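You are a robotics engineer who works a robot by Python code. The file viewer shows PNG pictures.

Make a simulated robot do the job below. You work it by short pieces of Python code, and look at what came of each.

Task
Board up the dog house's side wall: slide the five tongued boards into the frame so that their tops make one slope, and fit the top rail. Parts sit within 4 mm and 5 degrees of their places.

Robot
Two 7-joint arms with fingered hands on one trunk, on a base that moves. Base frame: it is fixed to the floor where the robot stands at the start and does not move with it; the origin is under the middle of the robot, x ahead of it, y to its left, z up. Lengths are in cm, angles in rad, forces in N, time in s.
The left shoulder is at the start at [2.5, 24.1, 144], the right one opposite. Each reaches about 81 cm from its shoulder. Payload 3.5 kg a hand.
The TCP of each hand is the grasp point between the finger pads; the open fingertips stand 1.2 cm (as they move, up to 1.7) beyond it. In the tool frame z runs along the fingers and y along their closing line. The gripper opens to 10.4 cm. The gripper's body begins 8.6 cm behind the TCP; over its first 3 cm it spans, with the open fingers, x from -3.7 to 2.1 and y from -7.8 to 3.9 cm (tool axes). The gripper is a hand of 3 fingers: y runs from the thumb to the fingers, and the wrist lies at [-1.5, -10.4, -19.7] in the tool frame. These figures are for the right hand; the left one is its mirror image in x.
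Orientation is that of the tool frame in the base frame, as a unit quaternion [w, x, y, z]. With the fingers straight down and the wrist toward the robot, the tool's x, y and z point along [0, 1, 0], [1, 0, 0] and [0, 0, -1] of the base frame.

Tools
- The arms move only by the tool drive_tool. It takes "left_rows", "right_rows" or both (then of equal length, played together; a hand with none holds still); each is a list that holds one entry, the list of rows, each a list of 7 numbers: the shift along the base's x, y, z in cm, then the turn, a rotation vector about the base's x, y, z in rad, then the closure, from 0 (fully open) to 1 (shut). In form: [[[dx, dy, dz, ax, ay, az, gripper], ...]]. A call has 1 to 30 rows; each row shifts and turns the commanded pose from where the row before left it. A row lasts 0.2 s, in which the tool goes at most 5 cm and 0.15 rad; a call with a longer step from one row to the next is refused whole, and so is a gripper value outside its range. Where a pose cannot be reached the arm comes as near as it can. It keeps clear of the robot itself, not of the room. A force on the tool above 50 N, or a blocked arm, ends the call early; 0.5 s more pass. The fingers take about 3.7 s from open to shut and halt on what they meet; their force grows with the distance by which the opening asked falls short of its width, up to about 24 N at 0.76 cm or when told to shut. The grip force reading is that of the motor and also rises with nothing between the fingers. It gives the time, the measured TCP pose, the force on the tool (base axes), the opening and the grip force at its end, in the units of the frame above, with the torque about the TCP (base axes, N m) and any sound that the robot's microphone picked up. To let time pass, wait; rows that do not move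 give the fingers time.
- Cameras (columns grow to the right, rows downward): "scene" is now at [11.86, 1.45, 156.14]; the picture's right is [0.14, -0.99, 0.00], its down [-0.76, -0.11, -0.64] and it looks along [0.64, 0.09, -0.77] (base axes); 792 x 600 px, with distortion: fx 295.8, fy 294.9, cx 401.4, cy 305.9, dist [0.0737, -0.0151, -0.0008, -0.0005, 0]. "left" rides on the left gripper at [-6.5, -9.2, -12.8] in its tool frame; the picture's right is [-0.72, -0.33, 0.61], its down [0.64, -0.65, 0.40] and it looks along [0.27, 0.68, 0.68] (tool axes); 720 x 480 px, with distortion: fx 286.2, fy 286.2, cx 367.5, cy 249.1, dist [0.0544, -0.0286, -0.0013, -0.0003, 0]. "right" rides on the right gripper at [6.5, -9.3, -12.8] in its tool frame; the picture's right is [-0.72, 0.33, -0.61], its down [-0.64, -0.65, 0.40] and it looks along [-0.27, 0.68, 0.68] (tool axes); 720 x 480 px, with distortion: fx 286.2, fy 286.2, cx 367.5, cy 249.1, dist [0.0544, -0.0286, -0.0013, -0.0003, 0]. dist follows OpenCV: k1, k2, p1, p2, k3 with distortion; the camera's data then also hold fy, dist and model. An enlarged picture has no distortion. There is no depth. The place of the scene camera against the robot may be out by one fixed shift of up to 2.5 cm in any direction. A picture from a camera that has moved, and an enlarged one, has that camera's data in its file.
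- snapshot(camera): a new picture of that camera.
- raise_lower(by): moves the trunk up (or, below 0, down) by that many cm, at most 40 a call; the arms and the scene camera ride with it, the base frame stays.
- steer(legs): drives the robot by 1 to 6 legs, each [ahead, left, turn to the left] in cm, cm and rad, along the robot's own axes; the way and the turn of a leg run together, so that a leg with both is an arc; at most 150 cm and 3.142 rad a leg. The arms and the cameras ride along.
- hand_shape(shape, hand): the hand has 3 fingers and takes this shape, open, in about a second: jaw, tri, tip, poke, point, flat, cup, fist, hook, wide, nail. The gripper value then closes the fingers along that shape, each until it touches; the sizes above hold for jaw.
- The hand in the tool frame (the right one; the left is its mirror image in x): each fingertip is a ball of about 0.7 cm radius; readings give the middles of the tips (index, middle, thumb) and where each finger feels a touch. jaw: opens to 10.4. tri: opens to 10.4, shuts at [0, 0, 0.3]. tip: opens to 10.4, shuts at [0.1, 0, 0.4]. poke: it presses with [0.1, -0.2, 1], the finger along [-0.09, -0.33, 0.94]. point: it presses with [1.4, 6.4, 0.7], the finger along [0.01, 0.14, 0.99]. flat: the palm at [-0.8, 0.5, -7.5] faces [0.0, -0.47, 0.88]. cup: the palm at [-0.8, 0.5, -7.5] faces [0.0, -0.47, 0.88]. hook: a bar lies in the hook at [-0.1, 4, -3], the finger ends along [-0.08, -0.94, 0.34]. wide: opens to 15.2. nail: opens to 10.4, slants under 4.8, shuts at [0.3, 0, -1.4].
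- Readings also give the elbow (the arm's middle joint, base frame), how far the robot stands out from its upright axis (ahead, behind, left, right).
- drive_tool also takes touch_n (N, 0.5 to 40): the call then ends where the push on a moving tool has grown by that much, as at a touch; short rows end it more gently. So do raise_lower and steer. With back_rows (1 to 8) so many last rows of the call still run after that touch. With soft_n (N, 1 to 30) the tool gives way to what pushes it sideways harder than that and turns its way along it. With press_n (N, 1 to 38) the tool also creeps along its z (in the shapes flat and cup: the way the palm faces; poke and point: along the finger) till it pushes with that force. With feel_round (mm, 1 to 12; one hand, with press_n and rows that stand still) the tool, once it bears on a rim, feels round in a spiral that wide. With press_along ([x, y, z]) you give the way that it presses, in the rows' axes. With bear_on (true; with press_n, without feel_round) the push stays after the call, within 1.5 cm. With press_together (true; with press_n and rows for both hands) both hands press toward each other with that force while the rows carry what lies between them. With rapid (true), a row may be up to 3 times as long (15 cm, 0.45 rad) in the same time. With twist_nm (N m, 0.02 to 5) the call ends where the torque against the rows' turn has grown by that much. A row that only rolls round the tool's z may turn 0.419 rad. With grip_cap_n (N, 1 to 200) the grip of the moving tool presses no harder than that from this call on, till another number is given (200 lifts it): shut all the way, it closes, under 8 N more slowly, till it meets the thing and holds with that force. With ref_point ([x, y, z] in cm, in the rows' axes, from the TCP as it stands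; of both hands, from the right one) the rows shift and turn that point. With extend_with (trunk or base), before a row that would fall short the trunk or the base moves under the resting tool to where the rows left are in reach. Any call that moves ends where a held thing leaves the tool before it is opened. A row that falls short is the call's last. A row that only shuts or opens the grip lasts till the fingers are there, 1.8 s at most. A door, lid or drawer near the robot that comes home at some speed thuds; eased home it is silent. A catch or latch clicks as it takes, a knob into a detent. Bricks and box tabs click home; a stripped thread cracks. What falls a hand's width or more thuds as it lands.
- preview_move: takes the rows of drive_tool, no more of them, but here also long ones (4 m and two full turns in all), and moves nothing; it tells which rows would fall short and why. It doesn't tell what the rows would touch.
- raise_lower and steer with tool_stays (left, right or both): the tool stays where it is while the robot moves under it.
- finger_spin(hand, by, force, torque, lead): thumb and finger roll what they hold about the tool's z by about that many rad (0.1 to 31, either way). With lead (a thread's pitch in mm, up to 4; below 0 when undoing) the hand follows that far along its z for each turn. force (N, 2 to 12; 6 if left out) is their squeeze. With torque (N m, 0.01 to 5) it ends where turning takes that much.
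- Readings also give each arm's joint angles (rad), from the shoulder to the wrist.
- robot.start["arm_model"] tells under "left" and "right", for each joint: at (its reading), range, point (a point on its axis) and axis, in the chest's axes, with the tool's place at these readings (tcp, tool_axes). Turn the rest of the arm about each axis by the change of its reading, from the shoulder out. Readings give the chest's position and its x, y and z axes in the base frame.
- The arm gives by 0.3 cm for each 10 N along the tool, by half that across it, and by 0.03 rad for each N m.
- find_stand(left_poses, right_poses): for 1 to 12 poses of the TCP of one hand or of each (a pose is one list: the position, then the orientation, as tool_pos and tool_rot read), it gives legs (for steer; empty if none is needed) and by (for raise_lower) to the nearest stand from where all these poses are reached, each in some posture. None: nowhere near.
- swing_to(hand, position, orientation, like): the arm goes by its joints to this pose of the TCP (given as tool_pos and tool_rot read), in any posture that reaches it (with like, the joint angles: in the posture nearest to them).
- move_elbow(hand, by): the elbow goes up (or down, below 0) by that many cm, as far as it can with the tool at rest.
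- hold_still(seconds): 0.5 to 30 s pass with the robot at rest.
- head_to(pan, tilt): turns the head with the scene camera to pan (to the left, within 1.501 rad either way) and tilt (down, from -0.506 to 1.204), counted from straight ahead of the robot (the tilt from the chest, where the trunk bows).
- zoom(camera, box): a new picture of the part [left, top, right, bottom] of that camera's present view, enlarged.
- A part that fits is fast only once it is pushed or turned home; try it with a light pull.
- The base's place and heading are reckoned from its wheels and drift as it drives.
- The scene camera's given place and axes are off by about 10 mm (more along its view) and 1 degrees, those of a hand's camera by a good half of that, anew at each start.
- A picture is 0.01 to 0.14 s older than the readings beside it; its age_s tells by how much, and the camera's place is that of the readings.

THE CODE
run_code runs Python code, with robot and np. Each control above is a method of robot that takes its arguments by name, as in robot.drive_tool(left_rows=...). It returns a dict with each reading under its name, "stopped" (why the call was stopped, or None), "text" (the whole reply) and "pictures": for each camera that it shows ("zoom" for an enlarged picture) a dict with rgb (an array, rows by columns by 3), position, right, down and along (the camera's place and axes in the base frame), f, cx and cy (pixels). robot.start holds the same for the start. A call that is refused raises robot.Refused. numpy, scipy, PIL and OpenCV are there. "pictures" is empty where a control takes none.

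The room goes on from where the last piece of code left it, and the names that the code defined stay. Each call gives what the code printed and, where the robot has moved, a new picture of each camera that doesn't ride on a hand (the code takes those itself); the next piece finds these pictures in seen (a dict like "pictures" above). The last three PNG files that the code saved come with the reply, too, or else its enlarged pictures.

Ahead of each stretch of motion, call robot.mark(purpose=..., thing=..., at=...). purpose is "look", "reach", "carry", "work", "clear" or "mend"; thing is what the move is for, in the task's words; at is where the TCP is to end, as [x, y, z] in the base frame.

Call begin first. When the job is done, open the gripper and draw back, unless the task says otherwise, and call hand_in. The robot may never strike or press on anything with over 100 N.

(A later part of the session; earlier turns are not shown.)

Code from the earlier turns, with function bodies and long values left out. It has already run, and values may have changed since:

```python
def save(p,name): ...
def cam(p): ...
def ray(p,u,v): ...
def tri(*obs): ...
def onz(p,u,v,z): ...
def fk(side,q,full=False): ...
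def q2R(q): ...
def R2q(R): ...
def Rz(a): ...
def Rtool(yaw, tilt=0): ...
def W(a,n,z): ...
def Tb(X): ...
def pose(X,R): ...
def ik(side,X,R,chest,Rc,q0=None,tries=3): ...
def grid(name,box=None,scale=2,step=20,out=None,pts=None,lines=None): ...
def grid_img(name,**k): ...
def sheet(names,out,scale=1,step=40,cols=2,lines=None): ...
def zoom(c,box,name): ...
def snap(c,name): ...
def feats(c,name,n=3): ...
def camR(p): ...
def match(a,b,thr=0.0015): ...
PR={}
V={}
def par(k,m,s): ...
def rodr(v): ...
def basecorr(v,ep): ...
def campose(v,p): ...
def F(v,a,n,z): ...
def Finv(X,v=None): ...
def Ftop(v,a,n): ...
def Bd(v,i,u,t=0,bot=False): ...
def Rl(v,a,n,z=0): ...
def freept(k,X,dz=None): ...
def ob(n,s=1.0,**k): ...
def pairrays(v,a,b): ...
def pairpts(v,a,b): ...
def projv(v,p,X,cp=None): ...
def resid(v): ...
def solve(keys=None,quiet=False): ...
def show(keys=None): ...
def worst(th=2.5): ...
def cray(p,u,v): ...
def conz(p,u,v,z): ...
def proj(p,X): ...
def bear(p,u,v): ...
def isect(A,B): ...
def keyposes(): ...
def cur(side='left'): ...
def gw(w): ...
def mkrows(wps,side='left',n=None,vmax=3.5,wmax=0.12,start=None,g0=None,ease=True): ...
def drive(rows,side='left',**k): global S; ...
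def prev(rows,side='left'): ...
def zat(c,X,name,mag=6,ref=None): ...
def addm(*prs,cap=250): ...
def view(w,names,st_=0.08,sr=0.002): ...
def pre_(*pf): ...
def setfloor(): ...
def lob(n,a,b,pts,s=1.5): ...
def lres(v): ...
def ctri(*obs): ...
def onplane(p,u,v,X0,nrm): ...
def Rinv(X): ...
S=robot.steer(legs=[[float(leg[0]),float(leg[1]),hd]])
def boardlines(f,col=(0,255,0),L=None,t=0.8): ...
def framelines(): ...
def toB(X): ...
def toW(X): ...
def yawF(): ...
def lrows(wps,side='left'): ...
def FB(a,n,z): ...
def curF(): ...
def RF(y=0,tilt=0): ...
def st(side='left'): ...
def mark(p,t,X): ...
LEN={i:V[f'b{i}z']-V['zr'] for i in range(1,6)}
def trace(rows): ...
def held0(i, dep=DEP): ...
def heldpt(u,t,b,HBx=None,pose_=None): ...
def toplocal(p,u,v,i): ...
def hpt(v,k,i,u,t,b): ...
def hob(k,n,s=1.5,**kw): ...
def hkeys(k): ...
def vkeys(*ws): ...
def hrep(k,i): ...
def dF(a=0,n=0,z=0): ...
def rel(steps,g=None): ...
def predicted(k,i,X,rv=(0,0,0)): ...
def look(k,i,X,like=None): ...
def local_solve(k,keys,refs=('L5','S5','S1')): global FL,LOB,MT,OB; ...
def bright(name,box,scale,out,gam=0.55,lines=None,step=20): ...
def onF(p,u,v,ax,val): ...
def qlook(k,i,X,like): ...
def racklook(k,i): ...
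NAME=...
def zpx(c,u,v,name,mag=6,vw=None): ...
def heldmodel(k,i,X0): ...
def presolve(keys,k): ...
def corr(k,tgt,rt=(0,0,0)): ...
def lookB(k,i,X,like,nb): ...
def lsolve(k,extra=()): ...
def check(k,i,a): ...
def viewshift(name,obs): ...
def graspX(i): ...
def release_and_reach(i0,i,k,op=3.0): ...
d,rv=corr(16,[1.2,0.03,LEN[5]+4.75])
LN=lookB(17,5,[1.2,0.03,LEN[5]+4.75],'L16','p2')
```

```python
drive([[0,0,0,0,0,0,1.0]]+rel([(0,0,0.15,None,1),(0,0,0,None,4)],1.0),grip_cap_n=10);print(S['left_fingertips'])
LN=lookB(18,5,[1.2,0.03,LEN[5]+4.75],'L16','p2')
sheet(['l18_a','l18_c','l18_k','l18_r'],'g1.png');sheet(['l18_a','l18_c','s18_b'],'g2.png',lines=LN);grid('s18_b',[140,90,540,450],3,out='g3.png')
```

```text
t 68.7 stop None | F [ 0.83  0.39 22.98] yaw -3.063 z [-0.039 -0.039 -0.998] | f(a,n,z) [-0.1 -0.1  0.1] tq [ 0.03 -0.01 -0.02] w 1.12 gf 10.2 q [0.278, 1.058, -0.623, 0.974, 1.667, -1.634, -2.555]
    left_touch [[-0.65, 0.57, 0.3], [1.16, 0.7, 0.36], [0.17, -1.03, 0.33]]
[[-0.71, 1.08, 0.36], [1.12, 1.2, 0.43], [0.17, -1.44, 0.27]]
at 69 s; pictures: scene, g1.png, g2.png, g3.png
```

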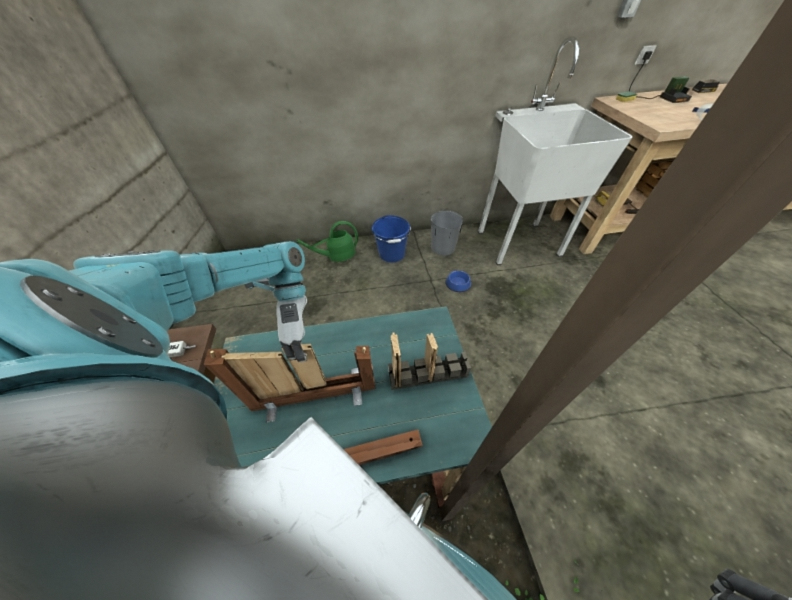

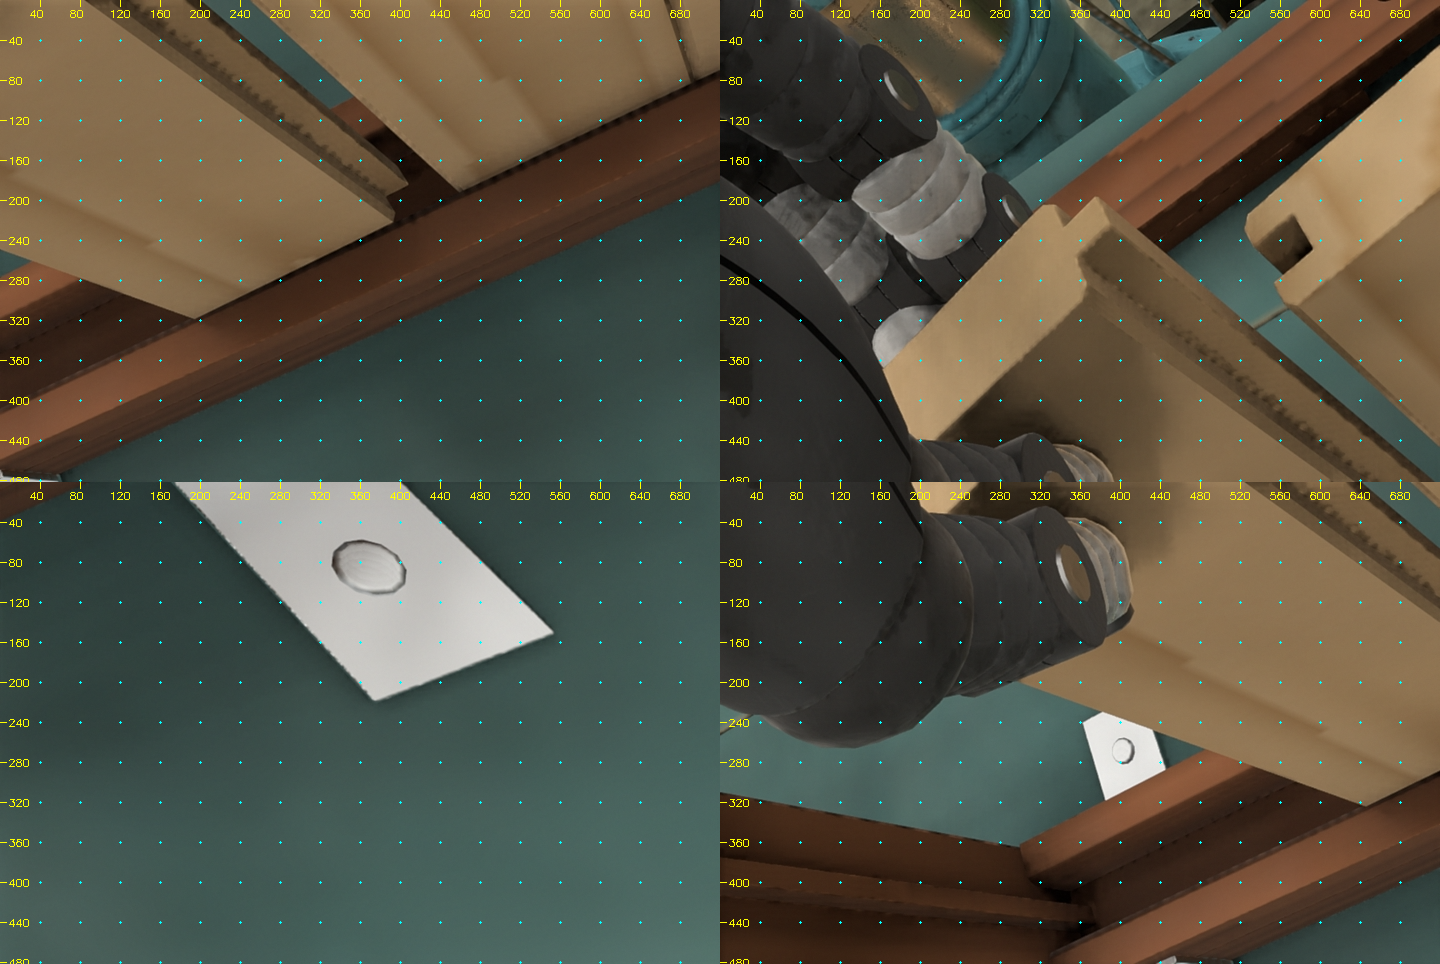

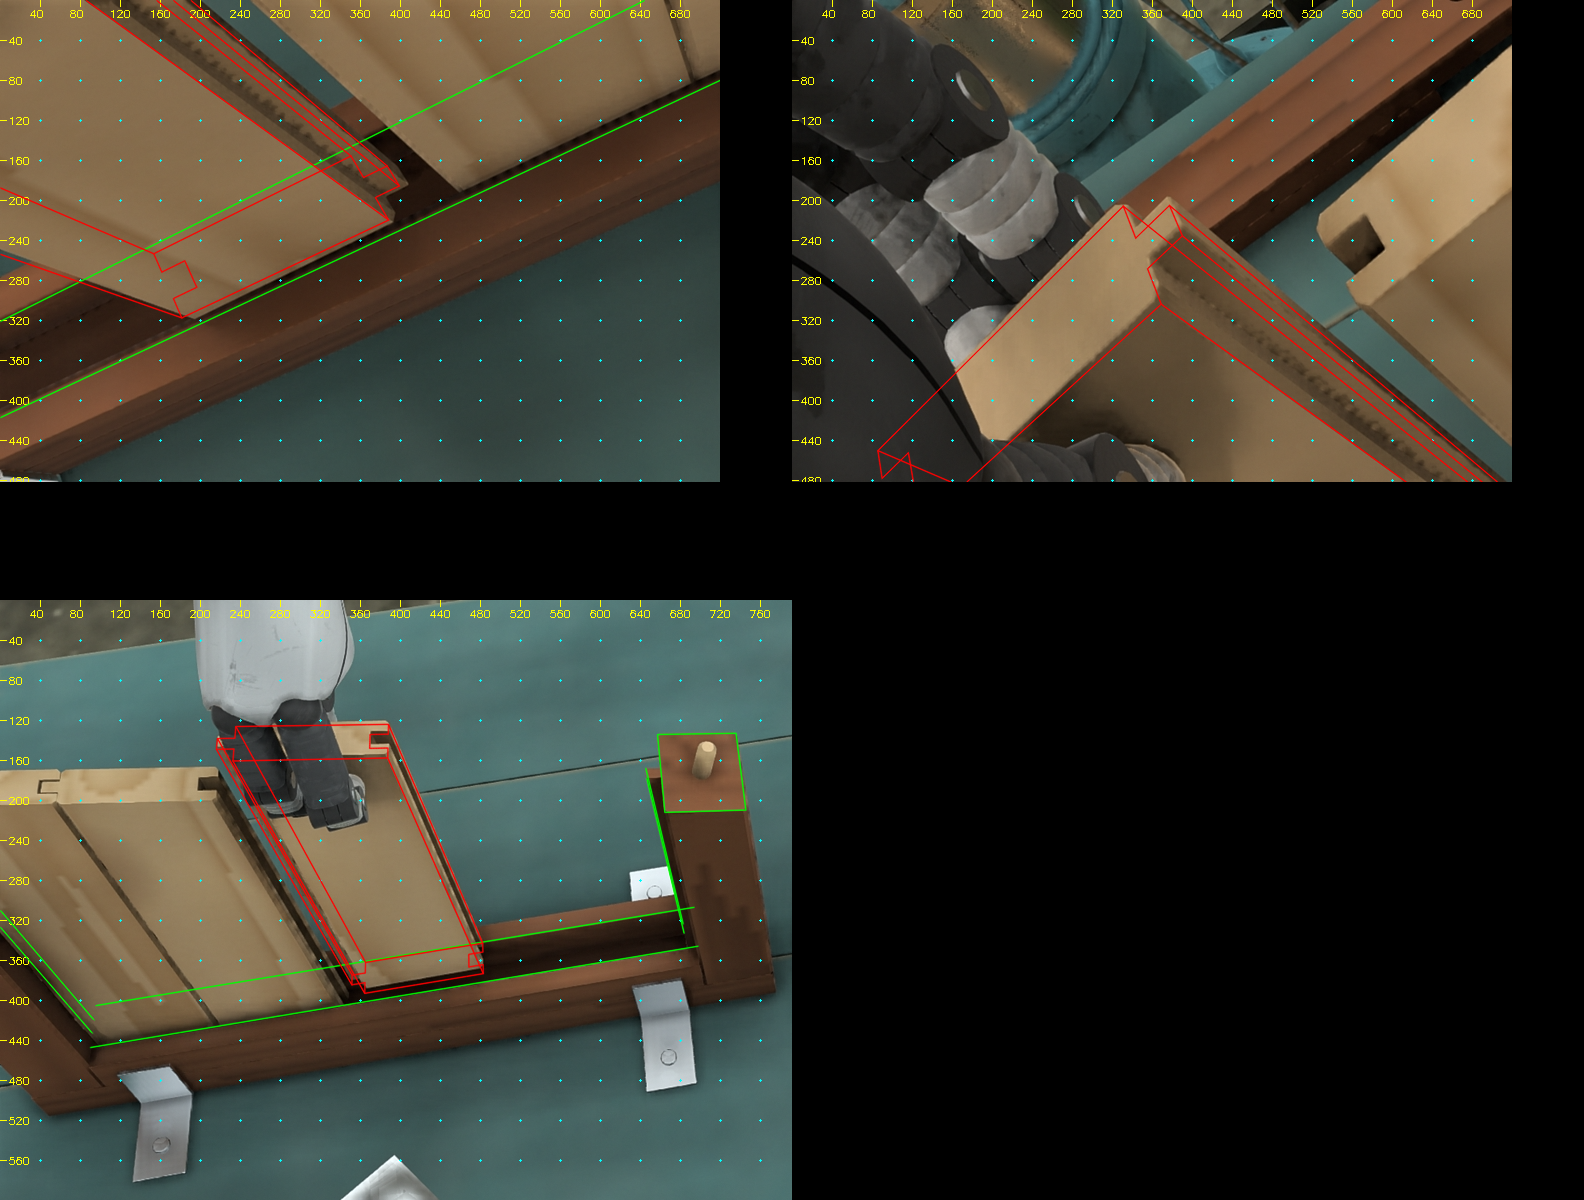

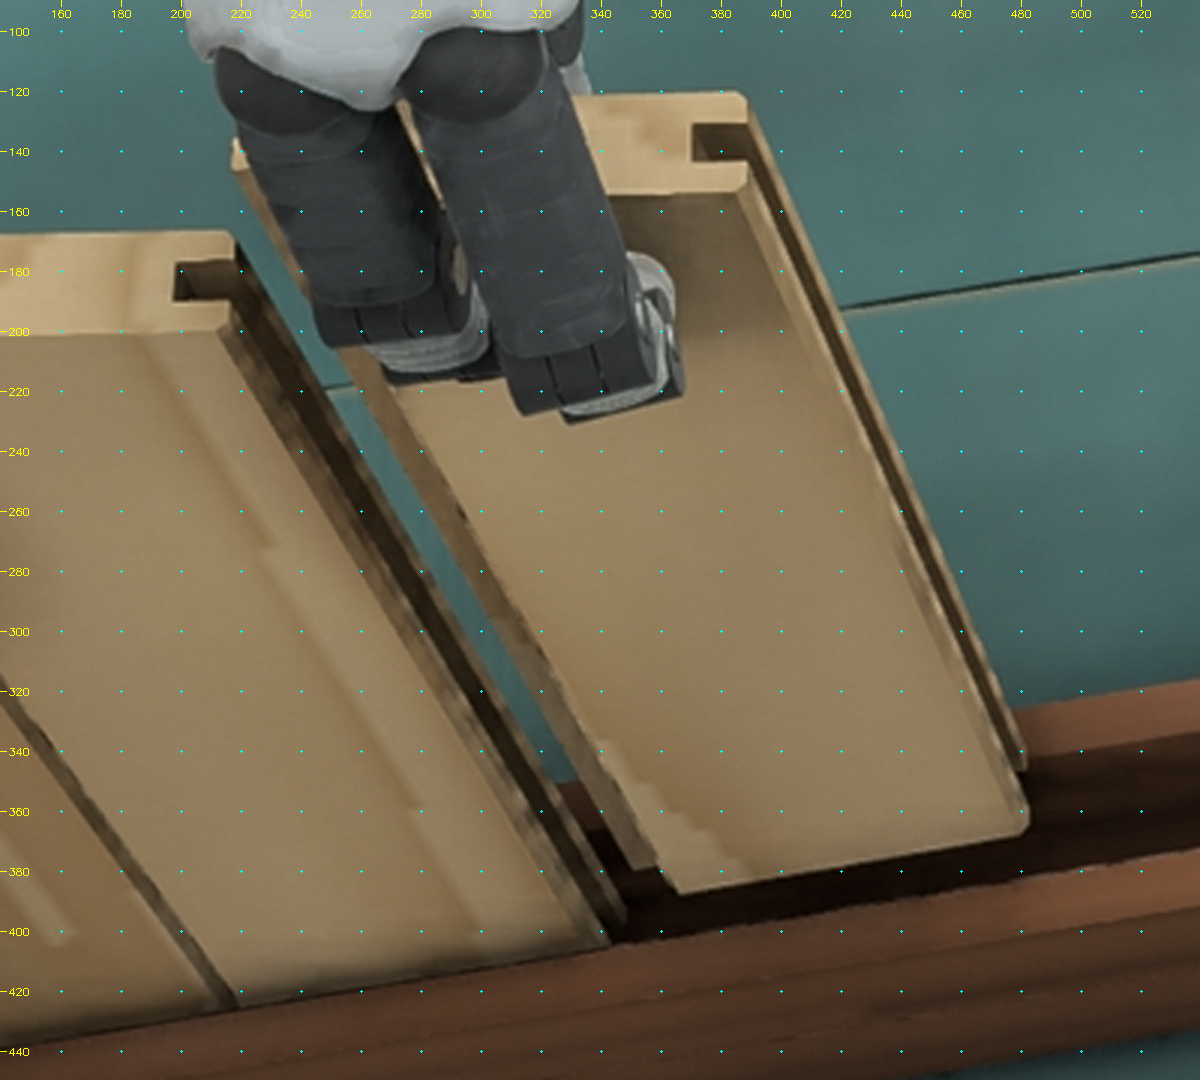

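```python
hob(18,'l18_a',2,bLf=(394,223),bRf=(194,320),bttf=(409,185))
hob(18,'l18_c',2,tttn=(376,195),tttf=(392,219));lob('l18_c','h18tRn','h18tLn',[(163,368),(323,205)],2);lob('l18_c','h18tRf','h18tLf',[(217,440),(364,298)],2)
hob('p2','l18_c',2,tgbn=(574,212),tgbf=(594,248),tgmn=(535,251),tgmf=(555,287))
ob('l18_k',2,k7=(374,219),k8=(554,150));ob('l18_r',1.5,k1=(363,241))
hob(18,'s18_b',1,tgbf=(370,130.5),tgbn=(370,143.5),tgmf=(389,130.3),tgmn=(388.7,143.3),bgmf=(481.5,346.5),bLn=(366,388),bRn=(480,367.5),bttn=(351,380.3));lob('s18_b','h18tRf','h18tLf',[(331,121.3),(385,120)],0.8);lob('s18_b','h18tRn','h18tLn',[(342,154.3),(385,153.5)],0.8)
hob('p2','s18_b',1,tgbf=(198.5,176.5),tgbn=(197,190),tgmn=(216.3,189.5))
lsolve(18);hrep(18,5)
d,rv=corr(18,[1.15,0.02,LEN[5]+4.7]);print(d,rv)
drive(rel([(*d,rv,2),(-0.15,0,-2.2,None,6)]),touch_n=3);print(S['left_fingertips'])
LN=lookB(19,5,[1.0,0.02,LEN[5]+2.5],'L18','p2')
sheet(['l19_a','l19_c','l19_k','l19_r'],'g1.png');sheet(['l19_a','l19_c','s19_b'],'g2.png',lines=LN);grid('s19_b',[140,90,540,450],3,out='g3.png')
```

```text
cost 8.372082156810947 72
cost 8.372082150994064 72
h18t0 1.239(0.019), h18t1 0.131(0.020), h18t2 24.762(0.029), h18r0 0.007(0.001), h18r1 0.003(0.001), h18r2 0.015(0.005)
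tongue top [-2.15  0.08 25.62]
groove top [ 4.01  0.18 24.06]
tongue bottom [-2.21  0.22  4.86]
groove bottom [3.96 0.31 4.84]
[-0.083 -0.124 -0.149] [-0.007 -0.003 -0.015]
t 70.8 stop None | F [ 0.61  0.37 20.41] yaw -3.078 z [-0.04  -0.046 -0.998] | f(a,n,z) [-0.   0.4  0.3] tq [0.01 0.   0.02] w 1.16 gf 10.6 q [0.323, 0.983, -0.649, 0.841, 1.614, -1.632, -2.635]
    left_touch [[-0.63, 0.59, 0.35], [1.18, 0.67, 0.32], [0.24, -0.87, 0.27]]
[[-0.64, 1.12, 0.25], [1.12, 1.2, 0.43], [0.17, -1.44, 0.27]]
at 71 s; pictures: scene, g1.png, g2.png, g3.png
```

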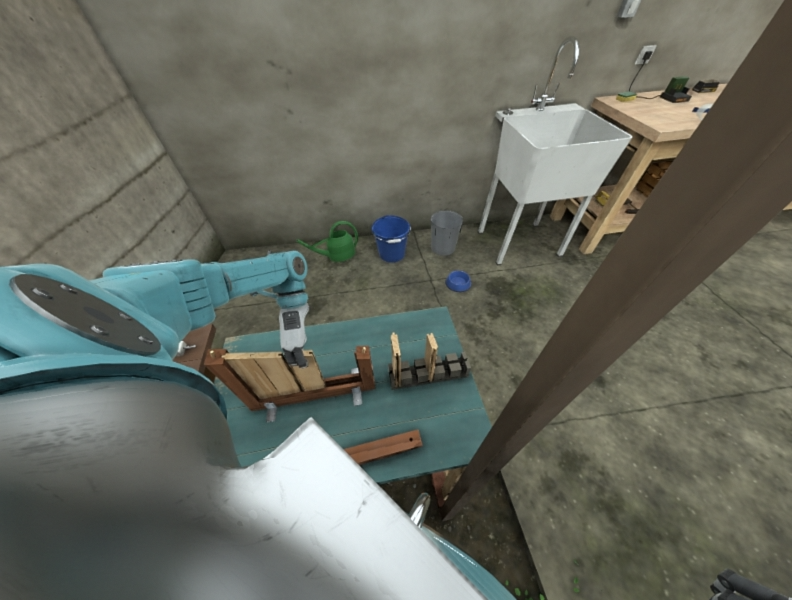

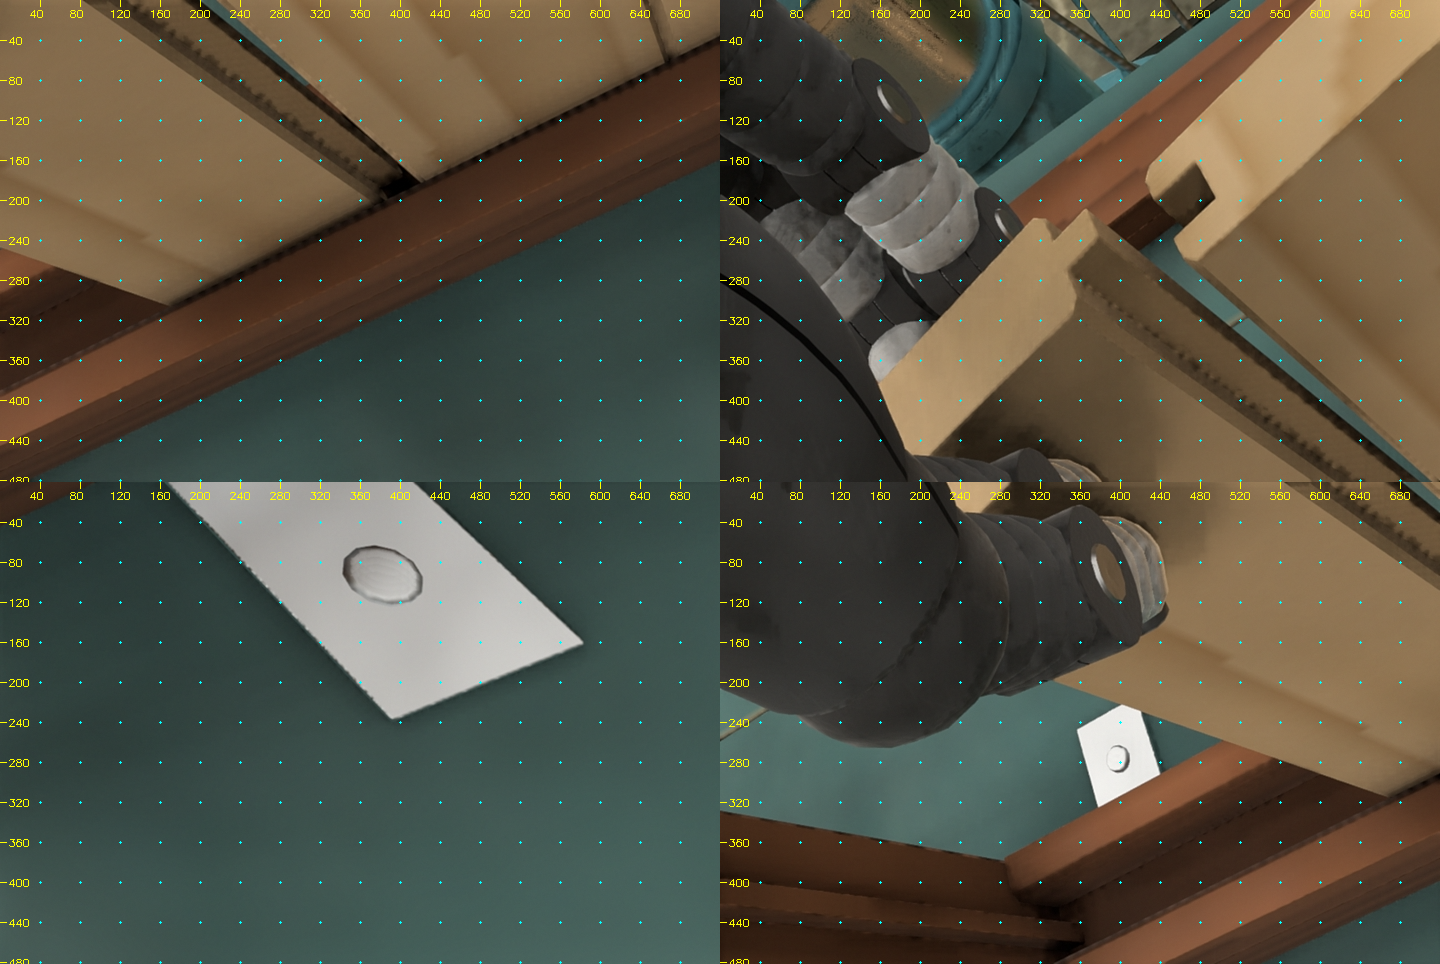

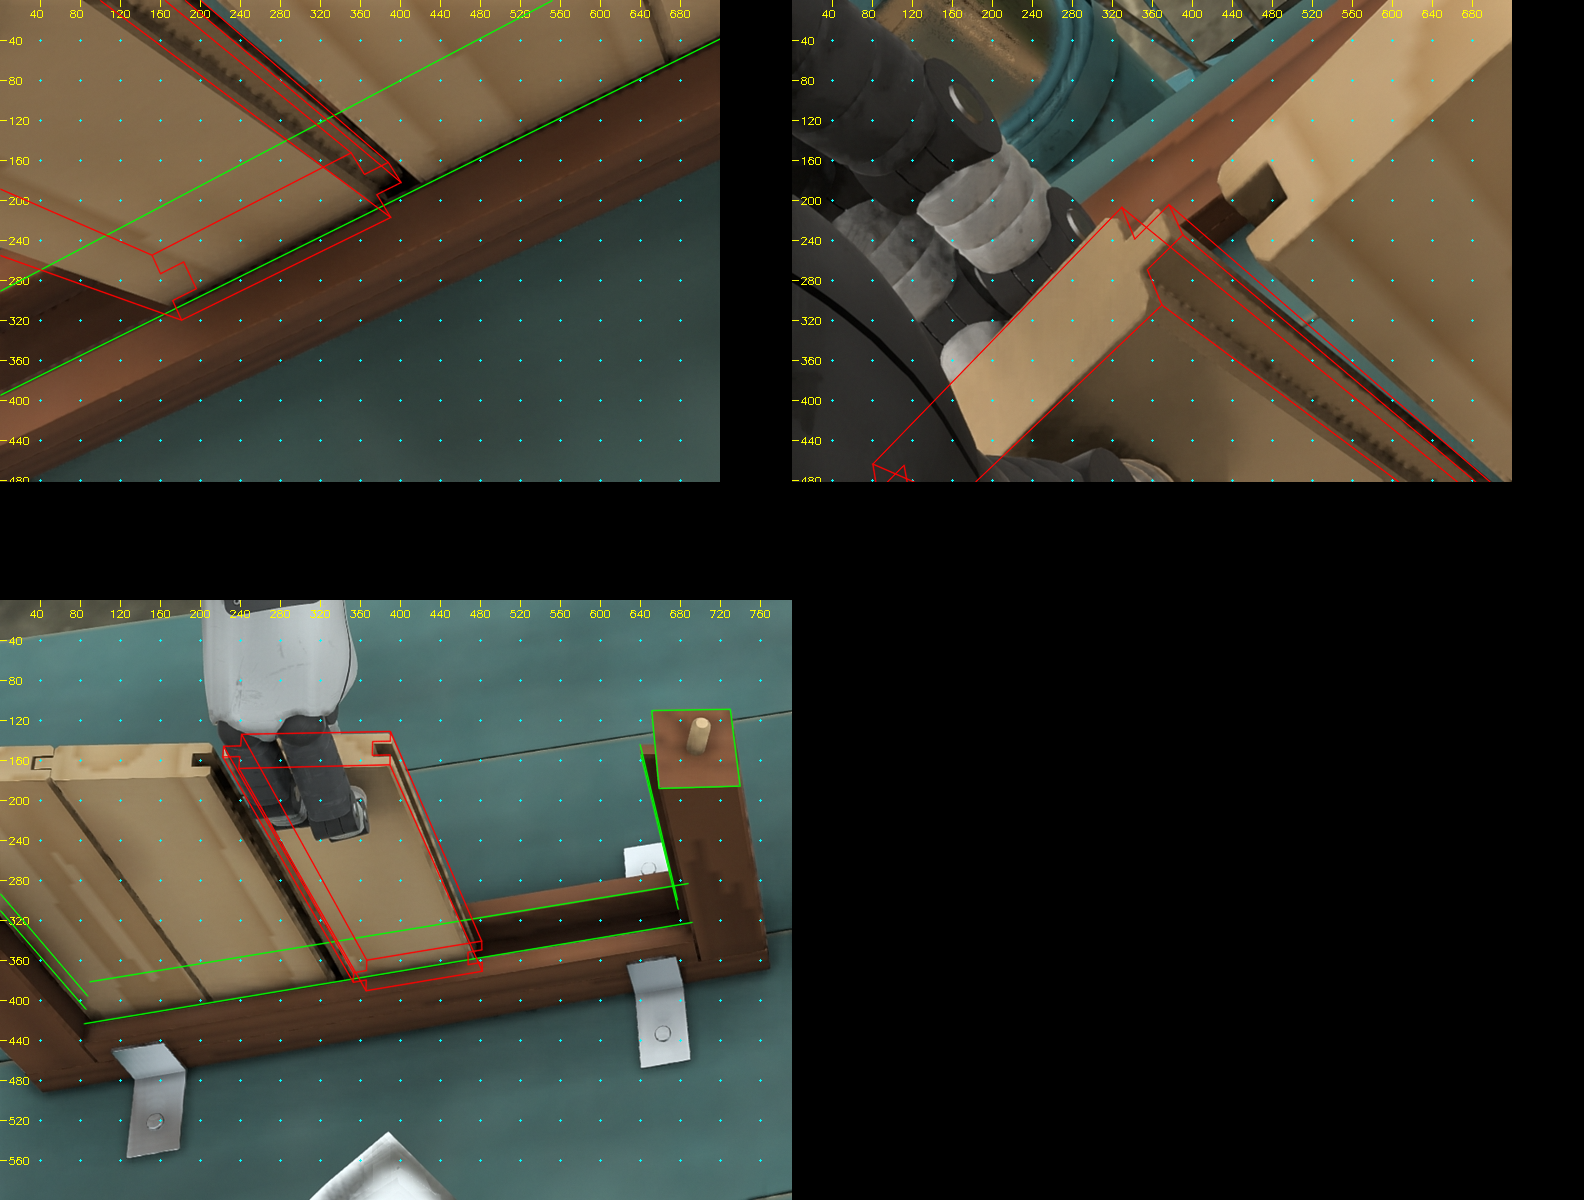

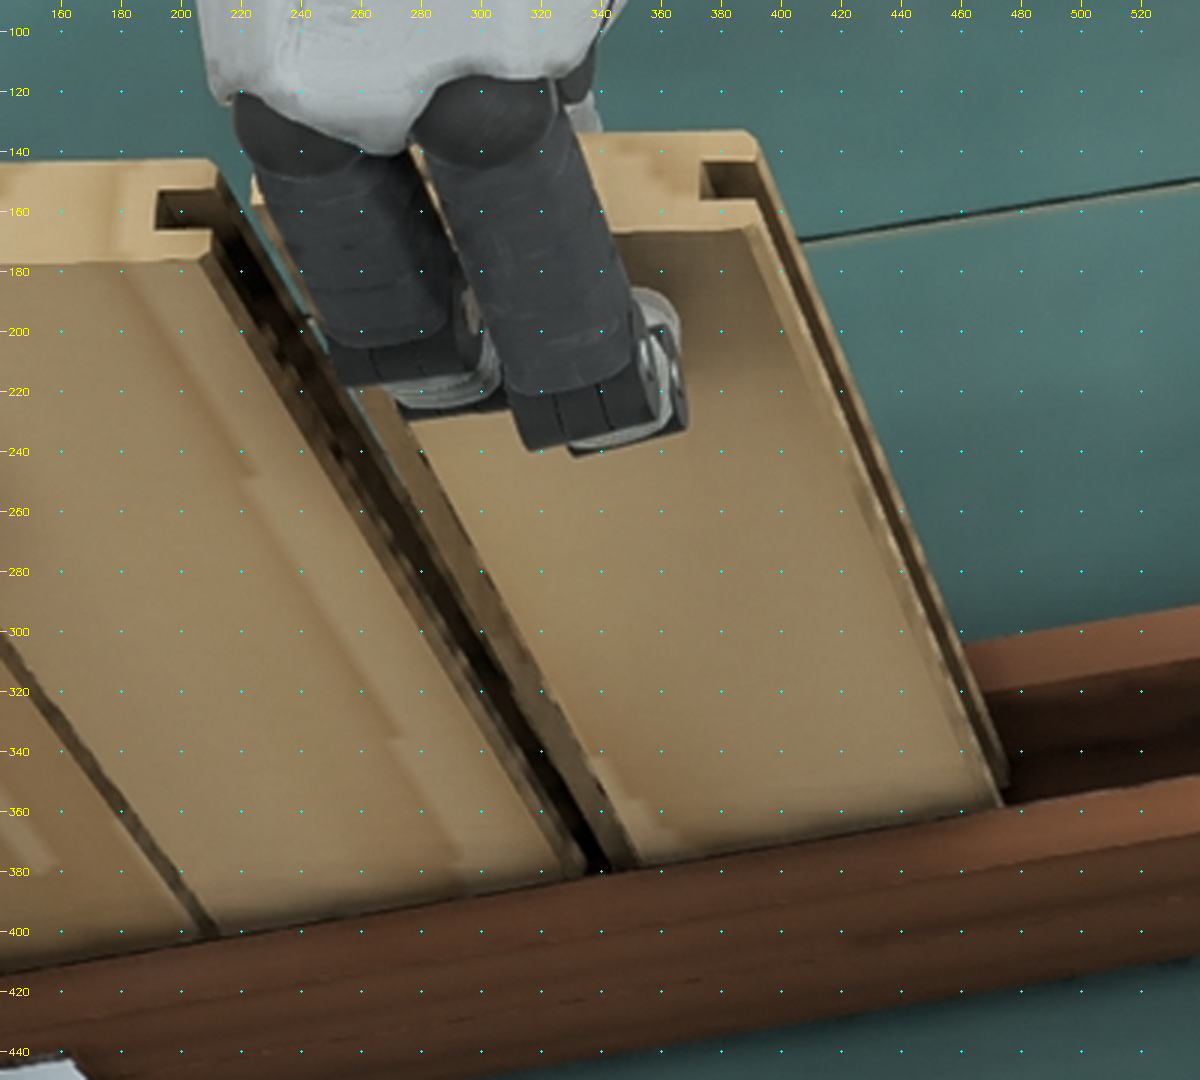

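```python
hob(19,'l19_c',2,tttn=(365,208),tttf=(381,232));lob('l19_c','h19tRn','h19tLn',[(160,383),(313,219)],2);lob('l19_c','h19tRf','h19tLf',[(212,455),(353,311)],2)
hob('p2','l19_c',2,tgbn=(477,161),tgbf=(497,197),tgmn=(435,205),tgmf=(454,240))
ob('l19_k',2,k7=(392,238),k8=(584,161));ob('l19_r',1.5,k1=(356,248))
lob('l19_a','h19tRf','h19bRf',[(0,248),(168,306)],2);lob('l19_a','h19tLf','h19bLf',[(104,0),(380,202)],2.5)
hob(19,'s19_b',1,tgbf=(373.5,143.3),tgbn=(373,156),tgmf=(392,143.3),tgmn=(391.5,156),tttn=(223.5,157.5));hob(19,'s19_b',2,bgmf=(476,353));lob('s19_b','h19tRf','h19tLf',[(334,134),(388,132.7)],0.8);lob('s19_b','h19tRn','h19tLn',[(343,167),(388,165.7)],0.8)
hob('p2','s19_b',1,tgbf=(192.5,153),tgbn=(191.3,166.3),tgmn=(210.3,165.7))
lsolve(19);hrep(19,5)
```

```text
cost 11.31842127444328 66
cost 11.318421271797197 66
h19t0 1.035(0.018), h19t1 -0.055(0.021), h19t2 22.420(0.028), h19r0 0.000(0.004), h19r1 0.019(0.003), h19r2 0.018(0.007)
tongue top [-2.34 -0.11 23.33]
groove top [ 3.8  -0.01 21.67]
tongue bottom [-2.73 -0.11  2.57]
groove bottom [ 3.44 -0.    2.46]
at 71 s; pictures: none, as the robot has not moved
```

```python
mark('work',NAME[5],cur()[0]+dF(-1.25,0.15,-0.3))
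drive(rel([(-0.15,0.14,0,(0,-0.005,-0.01),2),(-1.25,0,0,(0,-0.01,0),7),(0,0,0,None,3)]),touch_n=5)
check(20,5,-0.2)
```

```text
t 73.1 stop stopped in row 9 (left hand): the force on the tool changed by as much as was asked; the commanded pose now lies on the row's line, as far along as the tool got | F [-0.21  0.54 20.49] yaw -3.089 z [-0.022 -0.042 -0.999] | f(a,n,z) [ 1.  -0.2 -0.9] tq [-0.01 -0.01 -0.03] w 1.1 gf 10.3 q [0.298, 0.998, -0.637, 0.843, 1.625, -1.62, -2.674]
    left_touch [[-0.62, 0.59, 0.27], [1.21, 0.64, 0.46], [0.34, -0.93, 0.27]]
    stopped in row 9 (left hand) the force on the tool changed by as much as was asked; the commanded pose now lies on the row's line, as far along as the tool got
at 73 s; pictures: scene, g1.png
```

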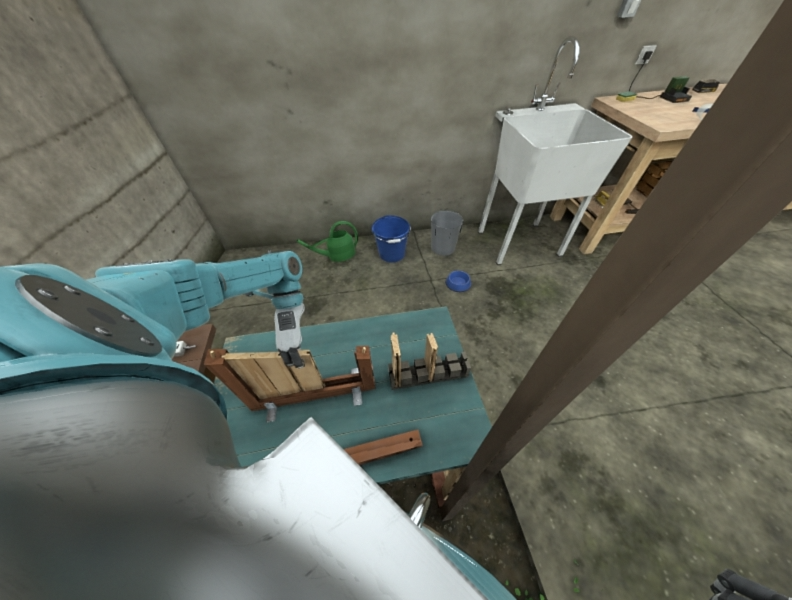

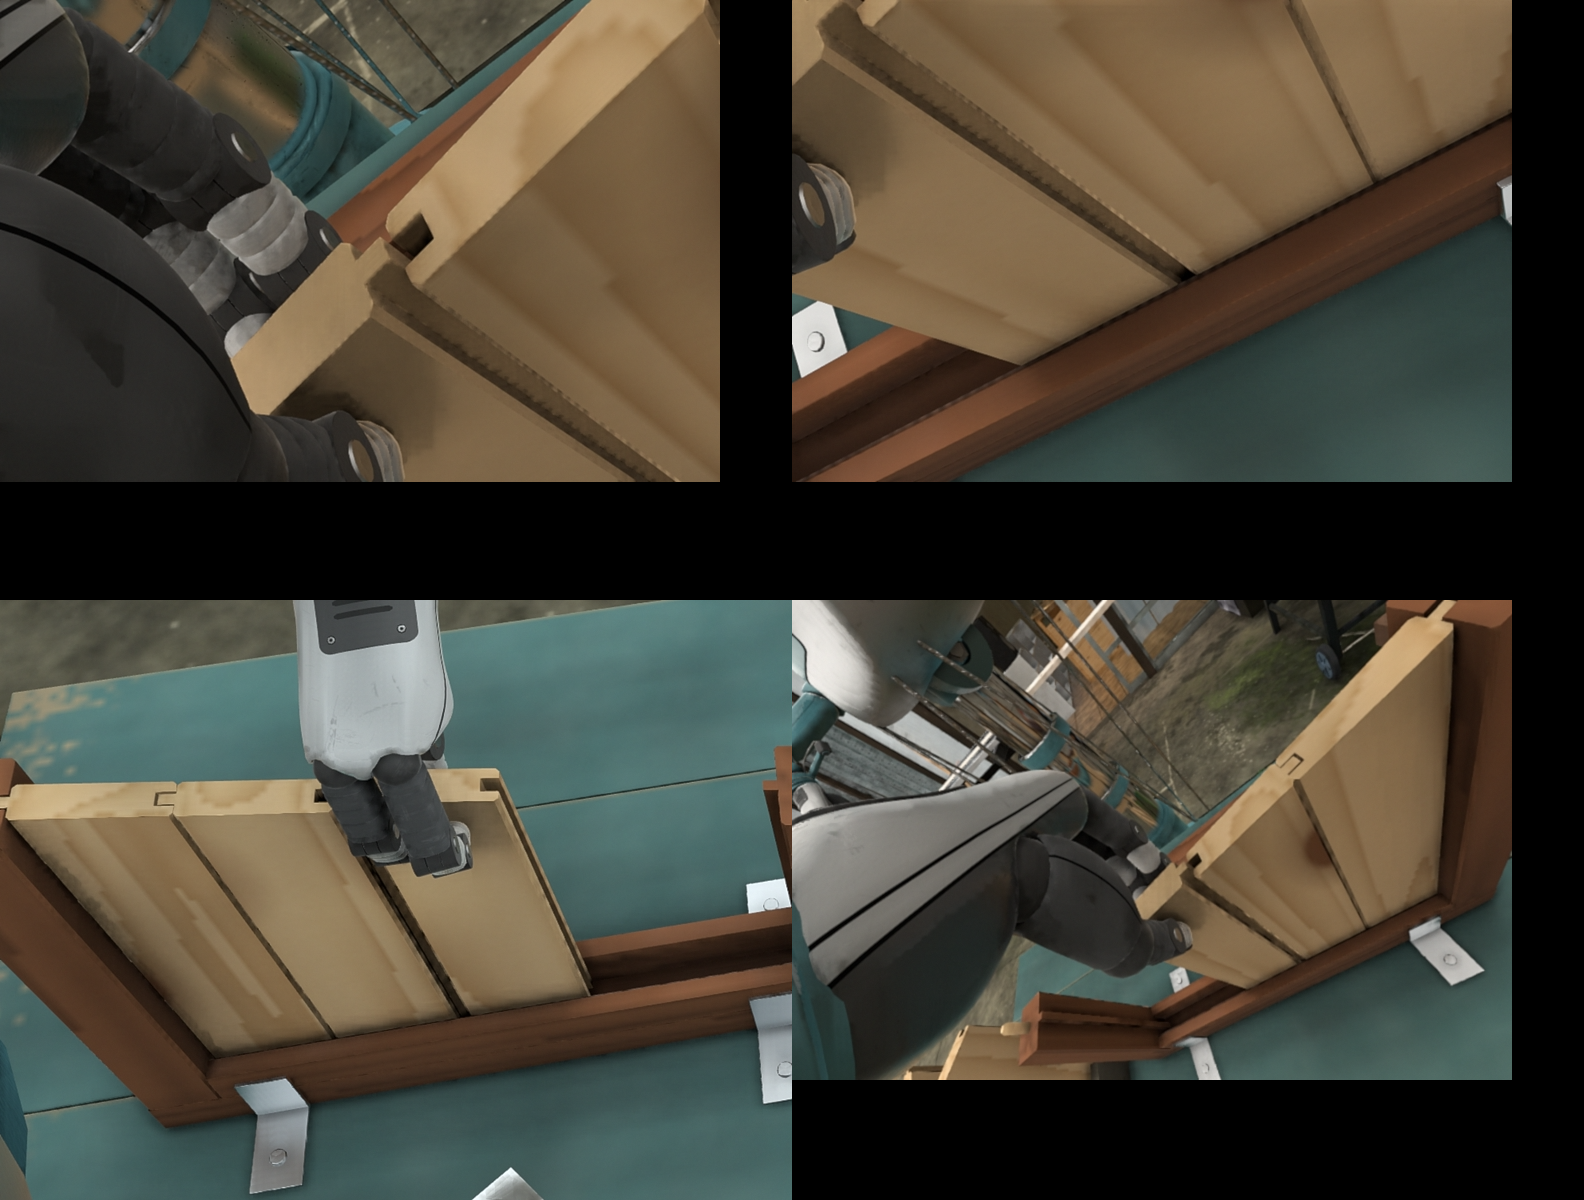

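```python
LN=lookB(21,5,[0.4,0.02,LEN[5]+2.5],'L19','p2')
zat('left',Ftop(V,-3,0),'l21_t',6,'l21')['vw']='L21';zat('left',F(V,-3,0,4),'l21_b',6,'l21')['vw']='L21'
bright('l21_t',[160,100,560,400],3,'g1.png',0.8);sheet(['l21_a','l21_b','l21_k','l21_r'],'g2.png');bright('s21_b',[140,90,540,420],3,'g3.png',0.7)
```

```text
at 73 s; pictures: g1.png, g2.png, g3.png
```

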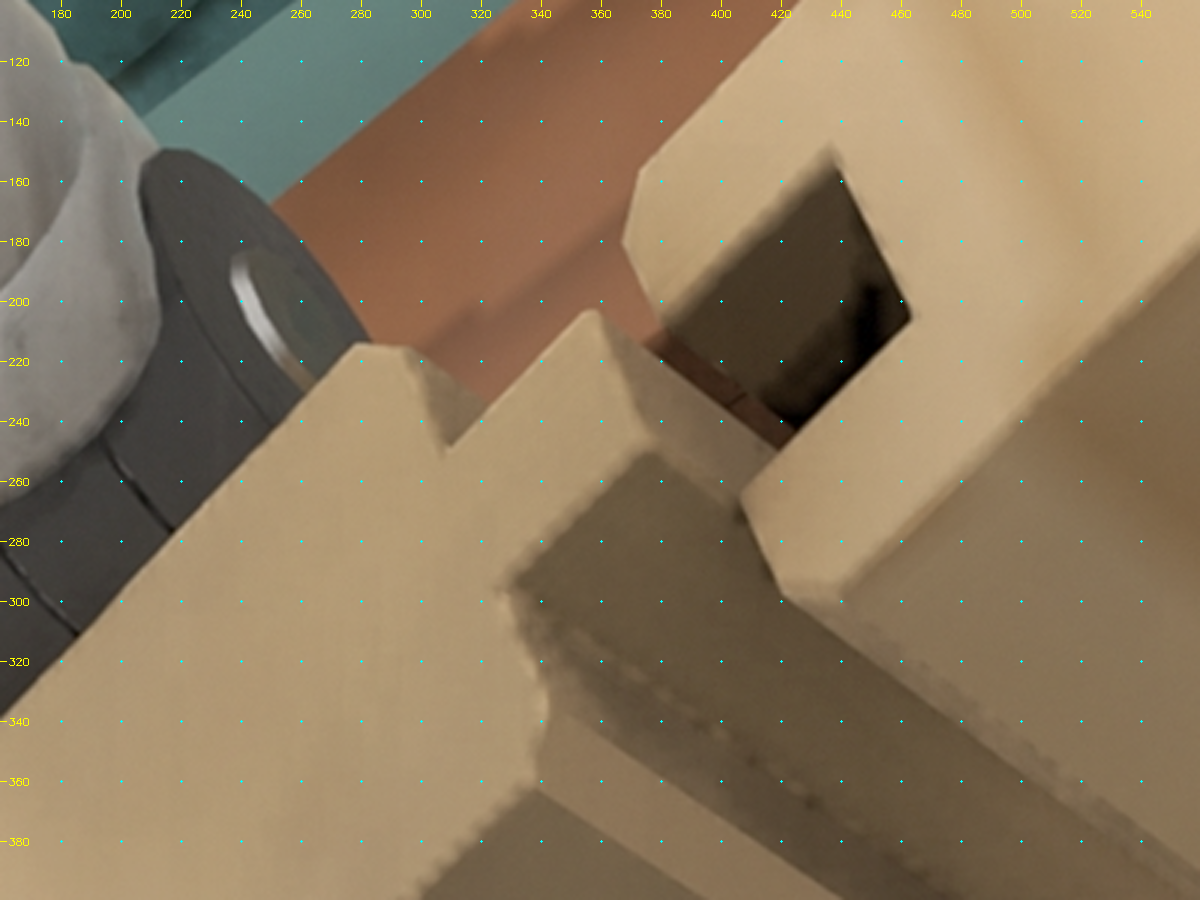

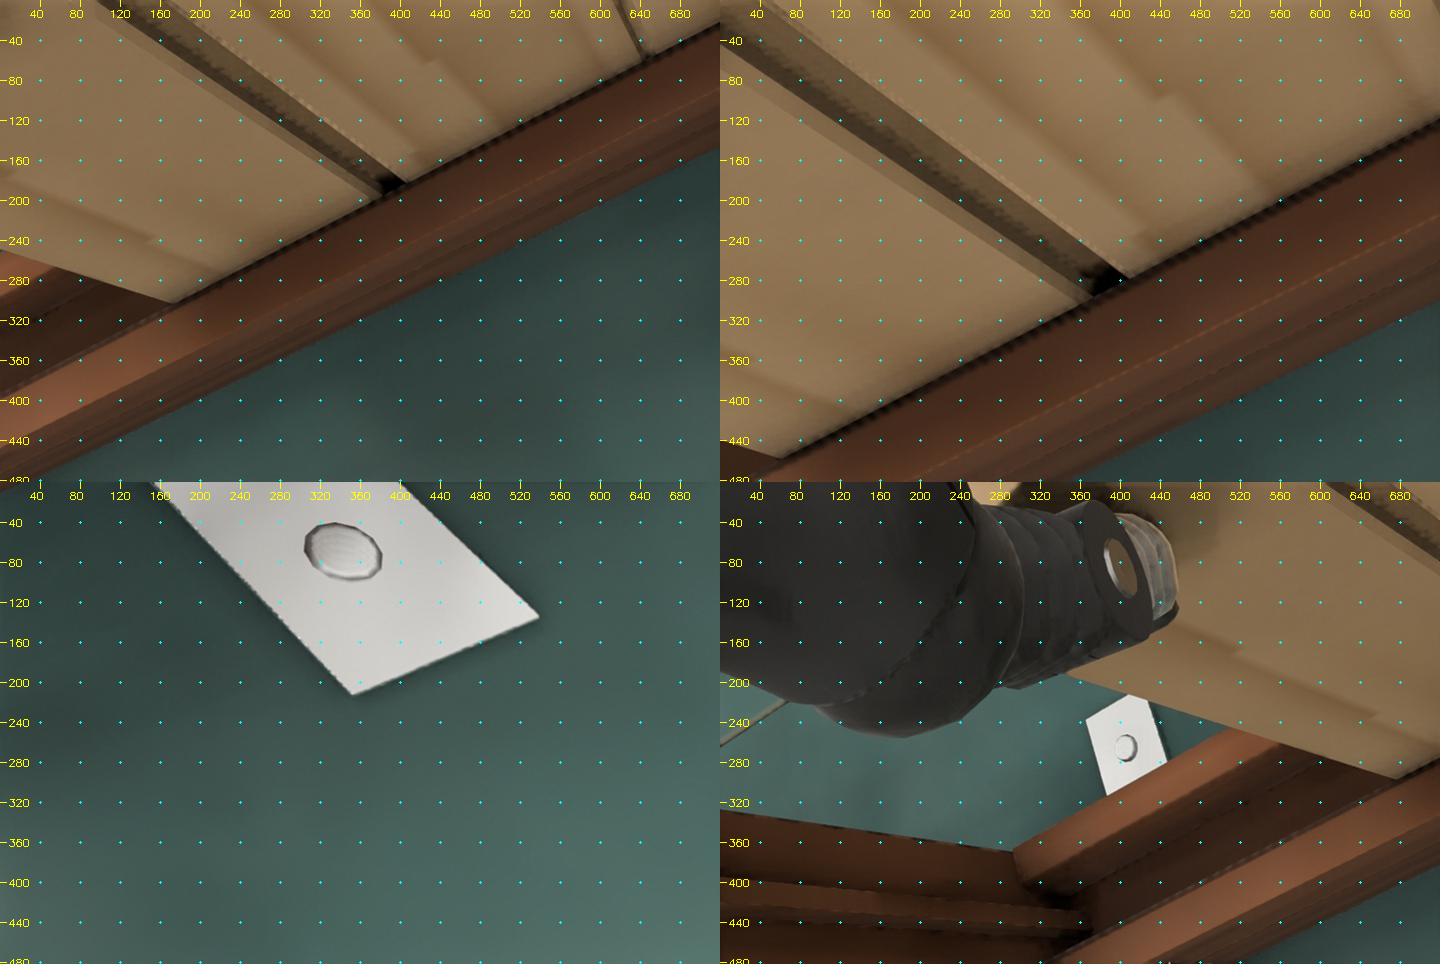

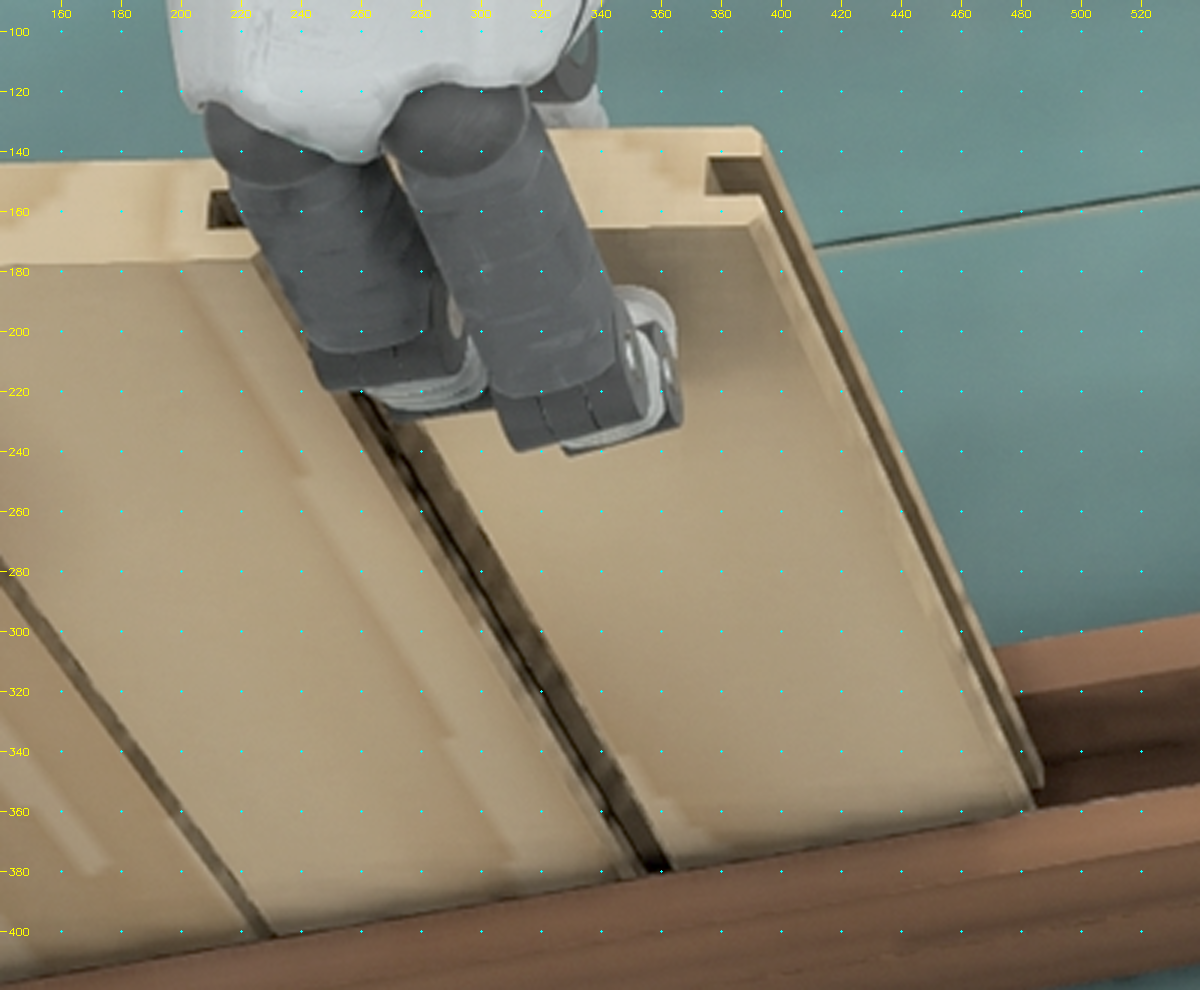

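```python
hob(21,'l21_t',1.5,tttn=(356,202),tttf=(377,249));lob('l21_t','h21tRn','h21tLn',[(160,338),(278,215)],2);lob('l21_t','h21tRf','h21tLf',[(298,399),(338,361)],2)
hob('p2','l21_t',1.5,tgbn=(437,148),tgbf=(464,205.5),tgmn=(380,207),tgmf=(406,265))
ob('l21_k',2,k7=(352,213),k8=(540,135));ob('l21_r',1.5,k1=(365,238))
lob('l21_a','h21tRf','h21bRf',[(0,249),(174,303)],2);lob('l21_b','h21tLf','h21bLf',[(0,75),(362,306)],2.5)
lob('l21_b','hp2tRf','hp2bRf',[(84,0),(420,272)],2.5)
hob(21,'s21_b',1,tgbf=(375.5,142),tgbn=(374.7,154.7),tgmf=(394,142),tgmn=(393.3,154.7));hob(21,'s21_b',1.5,bgmf=(487,353));lob('s21_b','h21tRf','h21tLf',[(324,132.3),(390,131.5)],0.8);lob('s21_b','h21tRn','h21tLn',[(336,165.3),(390,164.7)],0.8)
hob('p2','s21_b',1,tgbf=(210,153),tgbn=(208.7,166.3))
lsolve(21);hrep(21,5)
print([onF('l21_t',u,v,0,-3.0) for u,v in [(356,202),(377,249),(380,207),(406,265)]])
```

```text
cost 13.299223446736232 64
cost 13.29922344424521 64
h21t0 0.415(0.015), h21t1 0.161(0.020), h21t2 22.428(0.031), h21r0 -0.008(0.003), h21r1 -0.001(0.003), h21r2 -0.013(0.007)
tongue top [-2.98  0.21 23.27]
groove top [ 3.19  0.12 21.73]
tongue bottom [-2.96  0.04  2.51]
groove bottom [ 3.21 -0.04  2.52]
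[array([-3.   ,  0.003, 23.333]), array([-3.   ,  0.511, 23.328]), array([-3.   , -0.242, 22.83 ]), array([-3.   ,  0.411, 22.838])]
at 73 s; pictures: none, as the robot has not moved
```

```python
drive(rel([(0.08,-0.13,0,(0,0,0.004),2),(-0.85,0,0,None,5),(0,0,0,None,3)]),touch_n=5)
check(22,5,-0.2)
```

```text
t 75.3 stop None | F [-0.82  0.22 20.47] yaw -3.090 z [-0.02  -0.041 -0.999] | f(a,n,z) [ 3.9  0.5 -0.1] tq [0.01 0.   0.02] w 1.14 gf 9.9 q [0.276, 1.012, -0.628, 0.855, 1.637, -1.614, -2.681]
    left_touch [[-0.7, 0.61, 0.3], [1.04, 0.75, 0.41], [0.22, -0.82, 0.31]]
at 75 s; pictures: scene, g1.png
```

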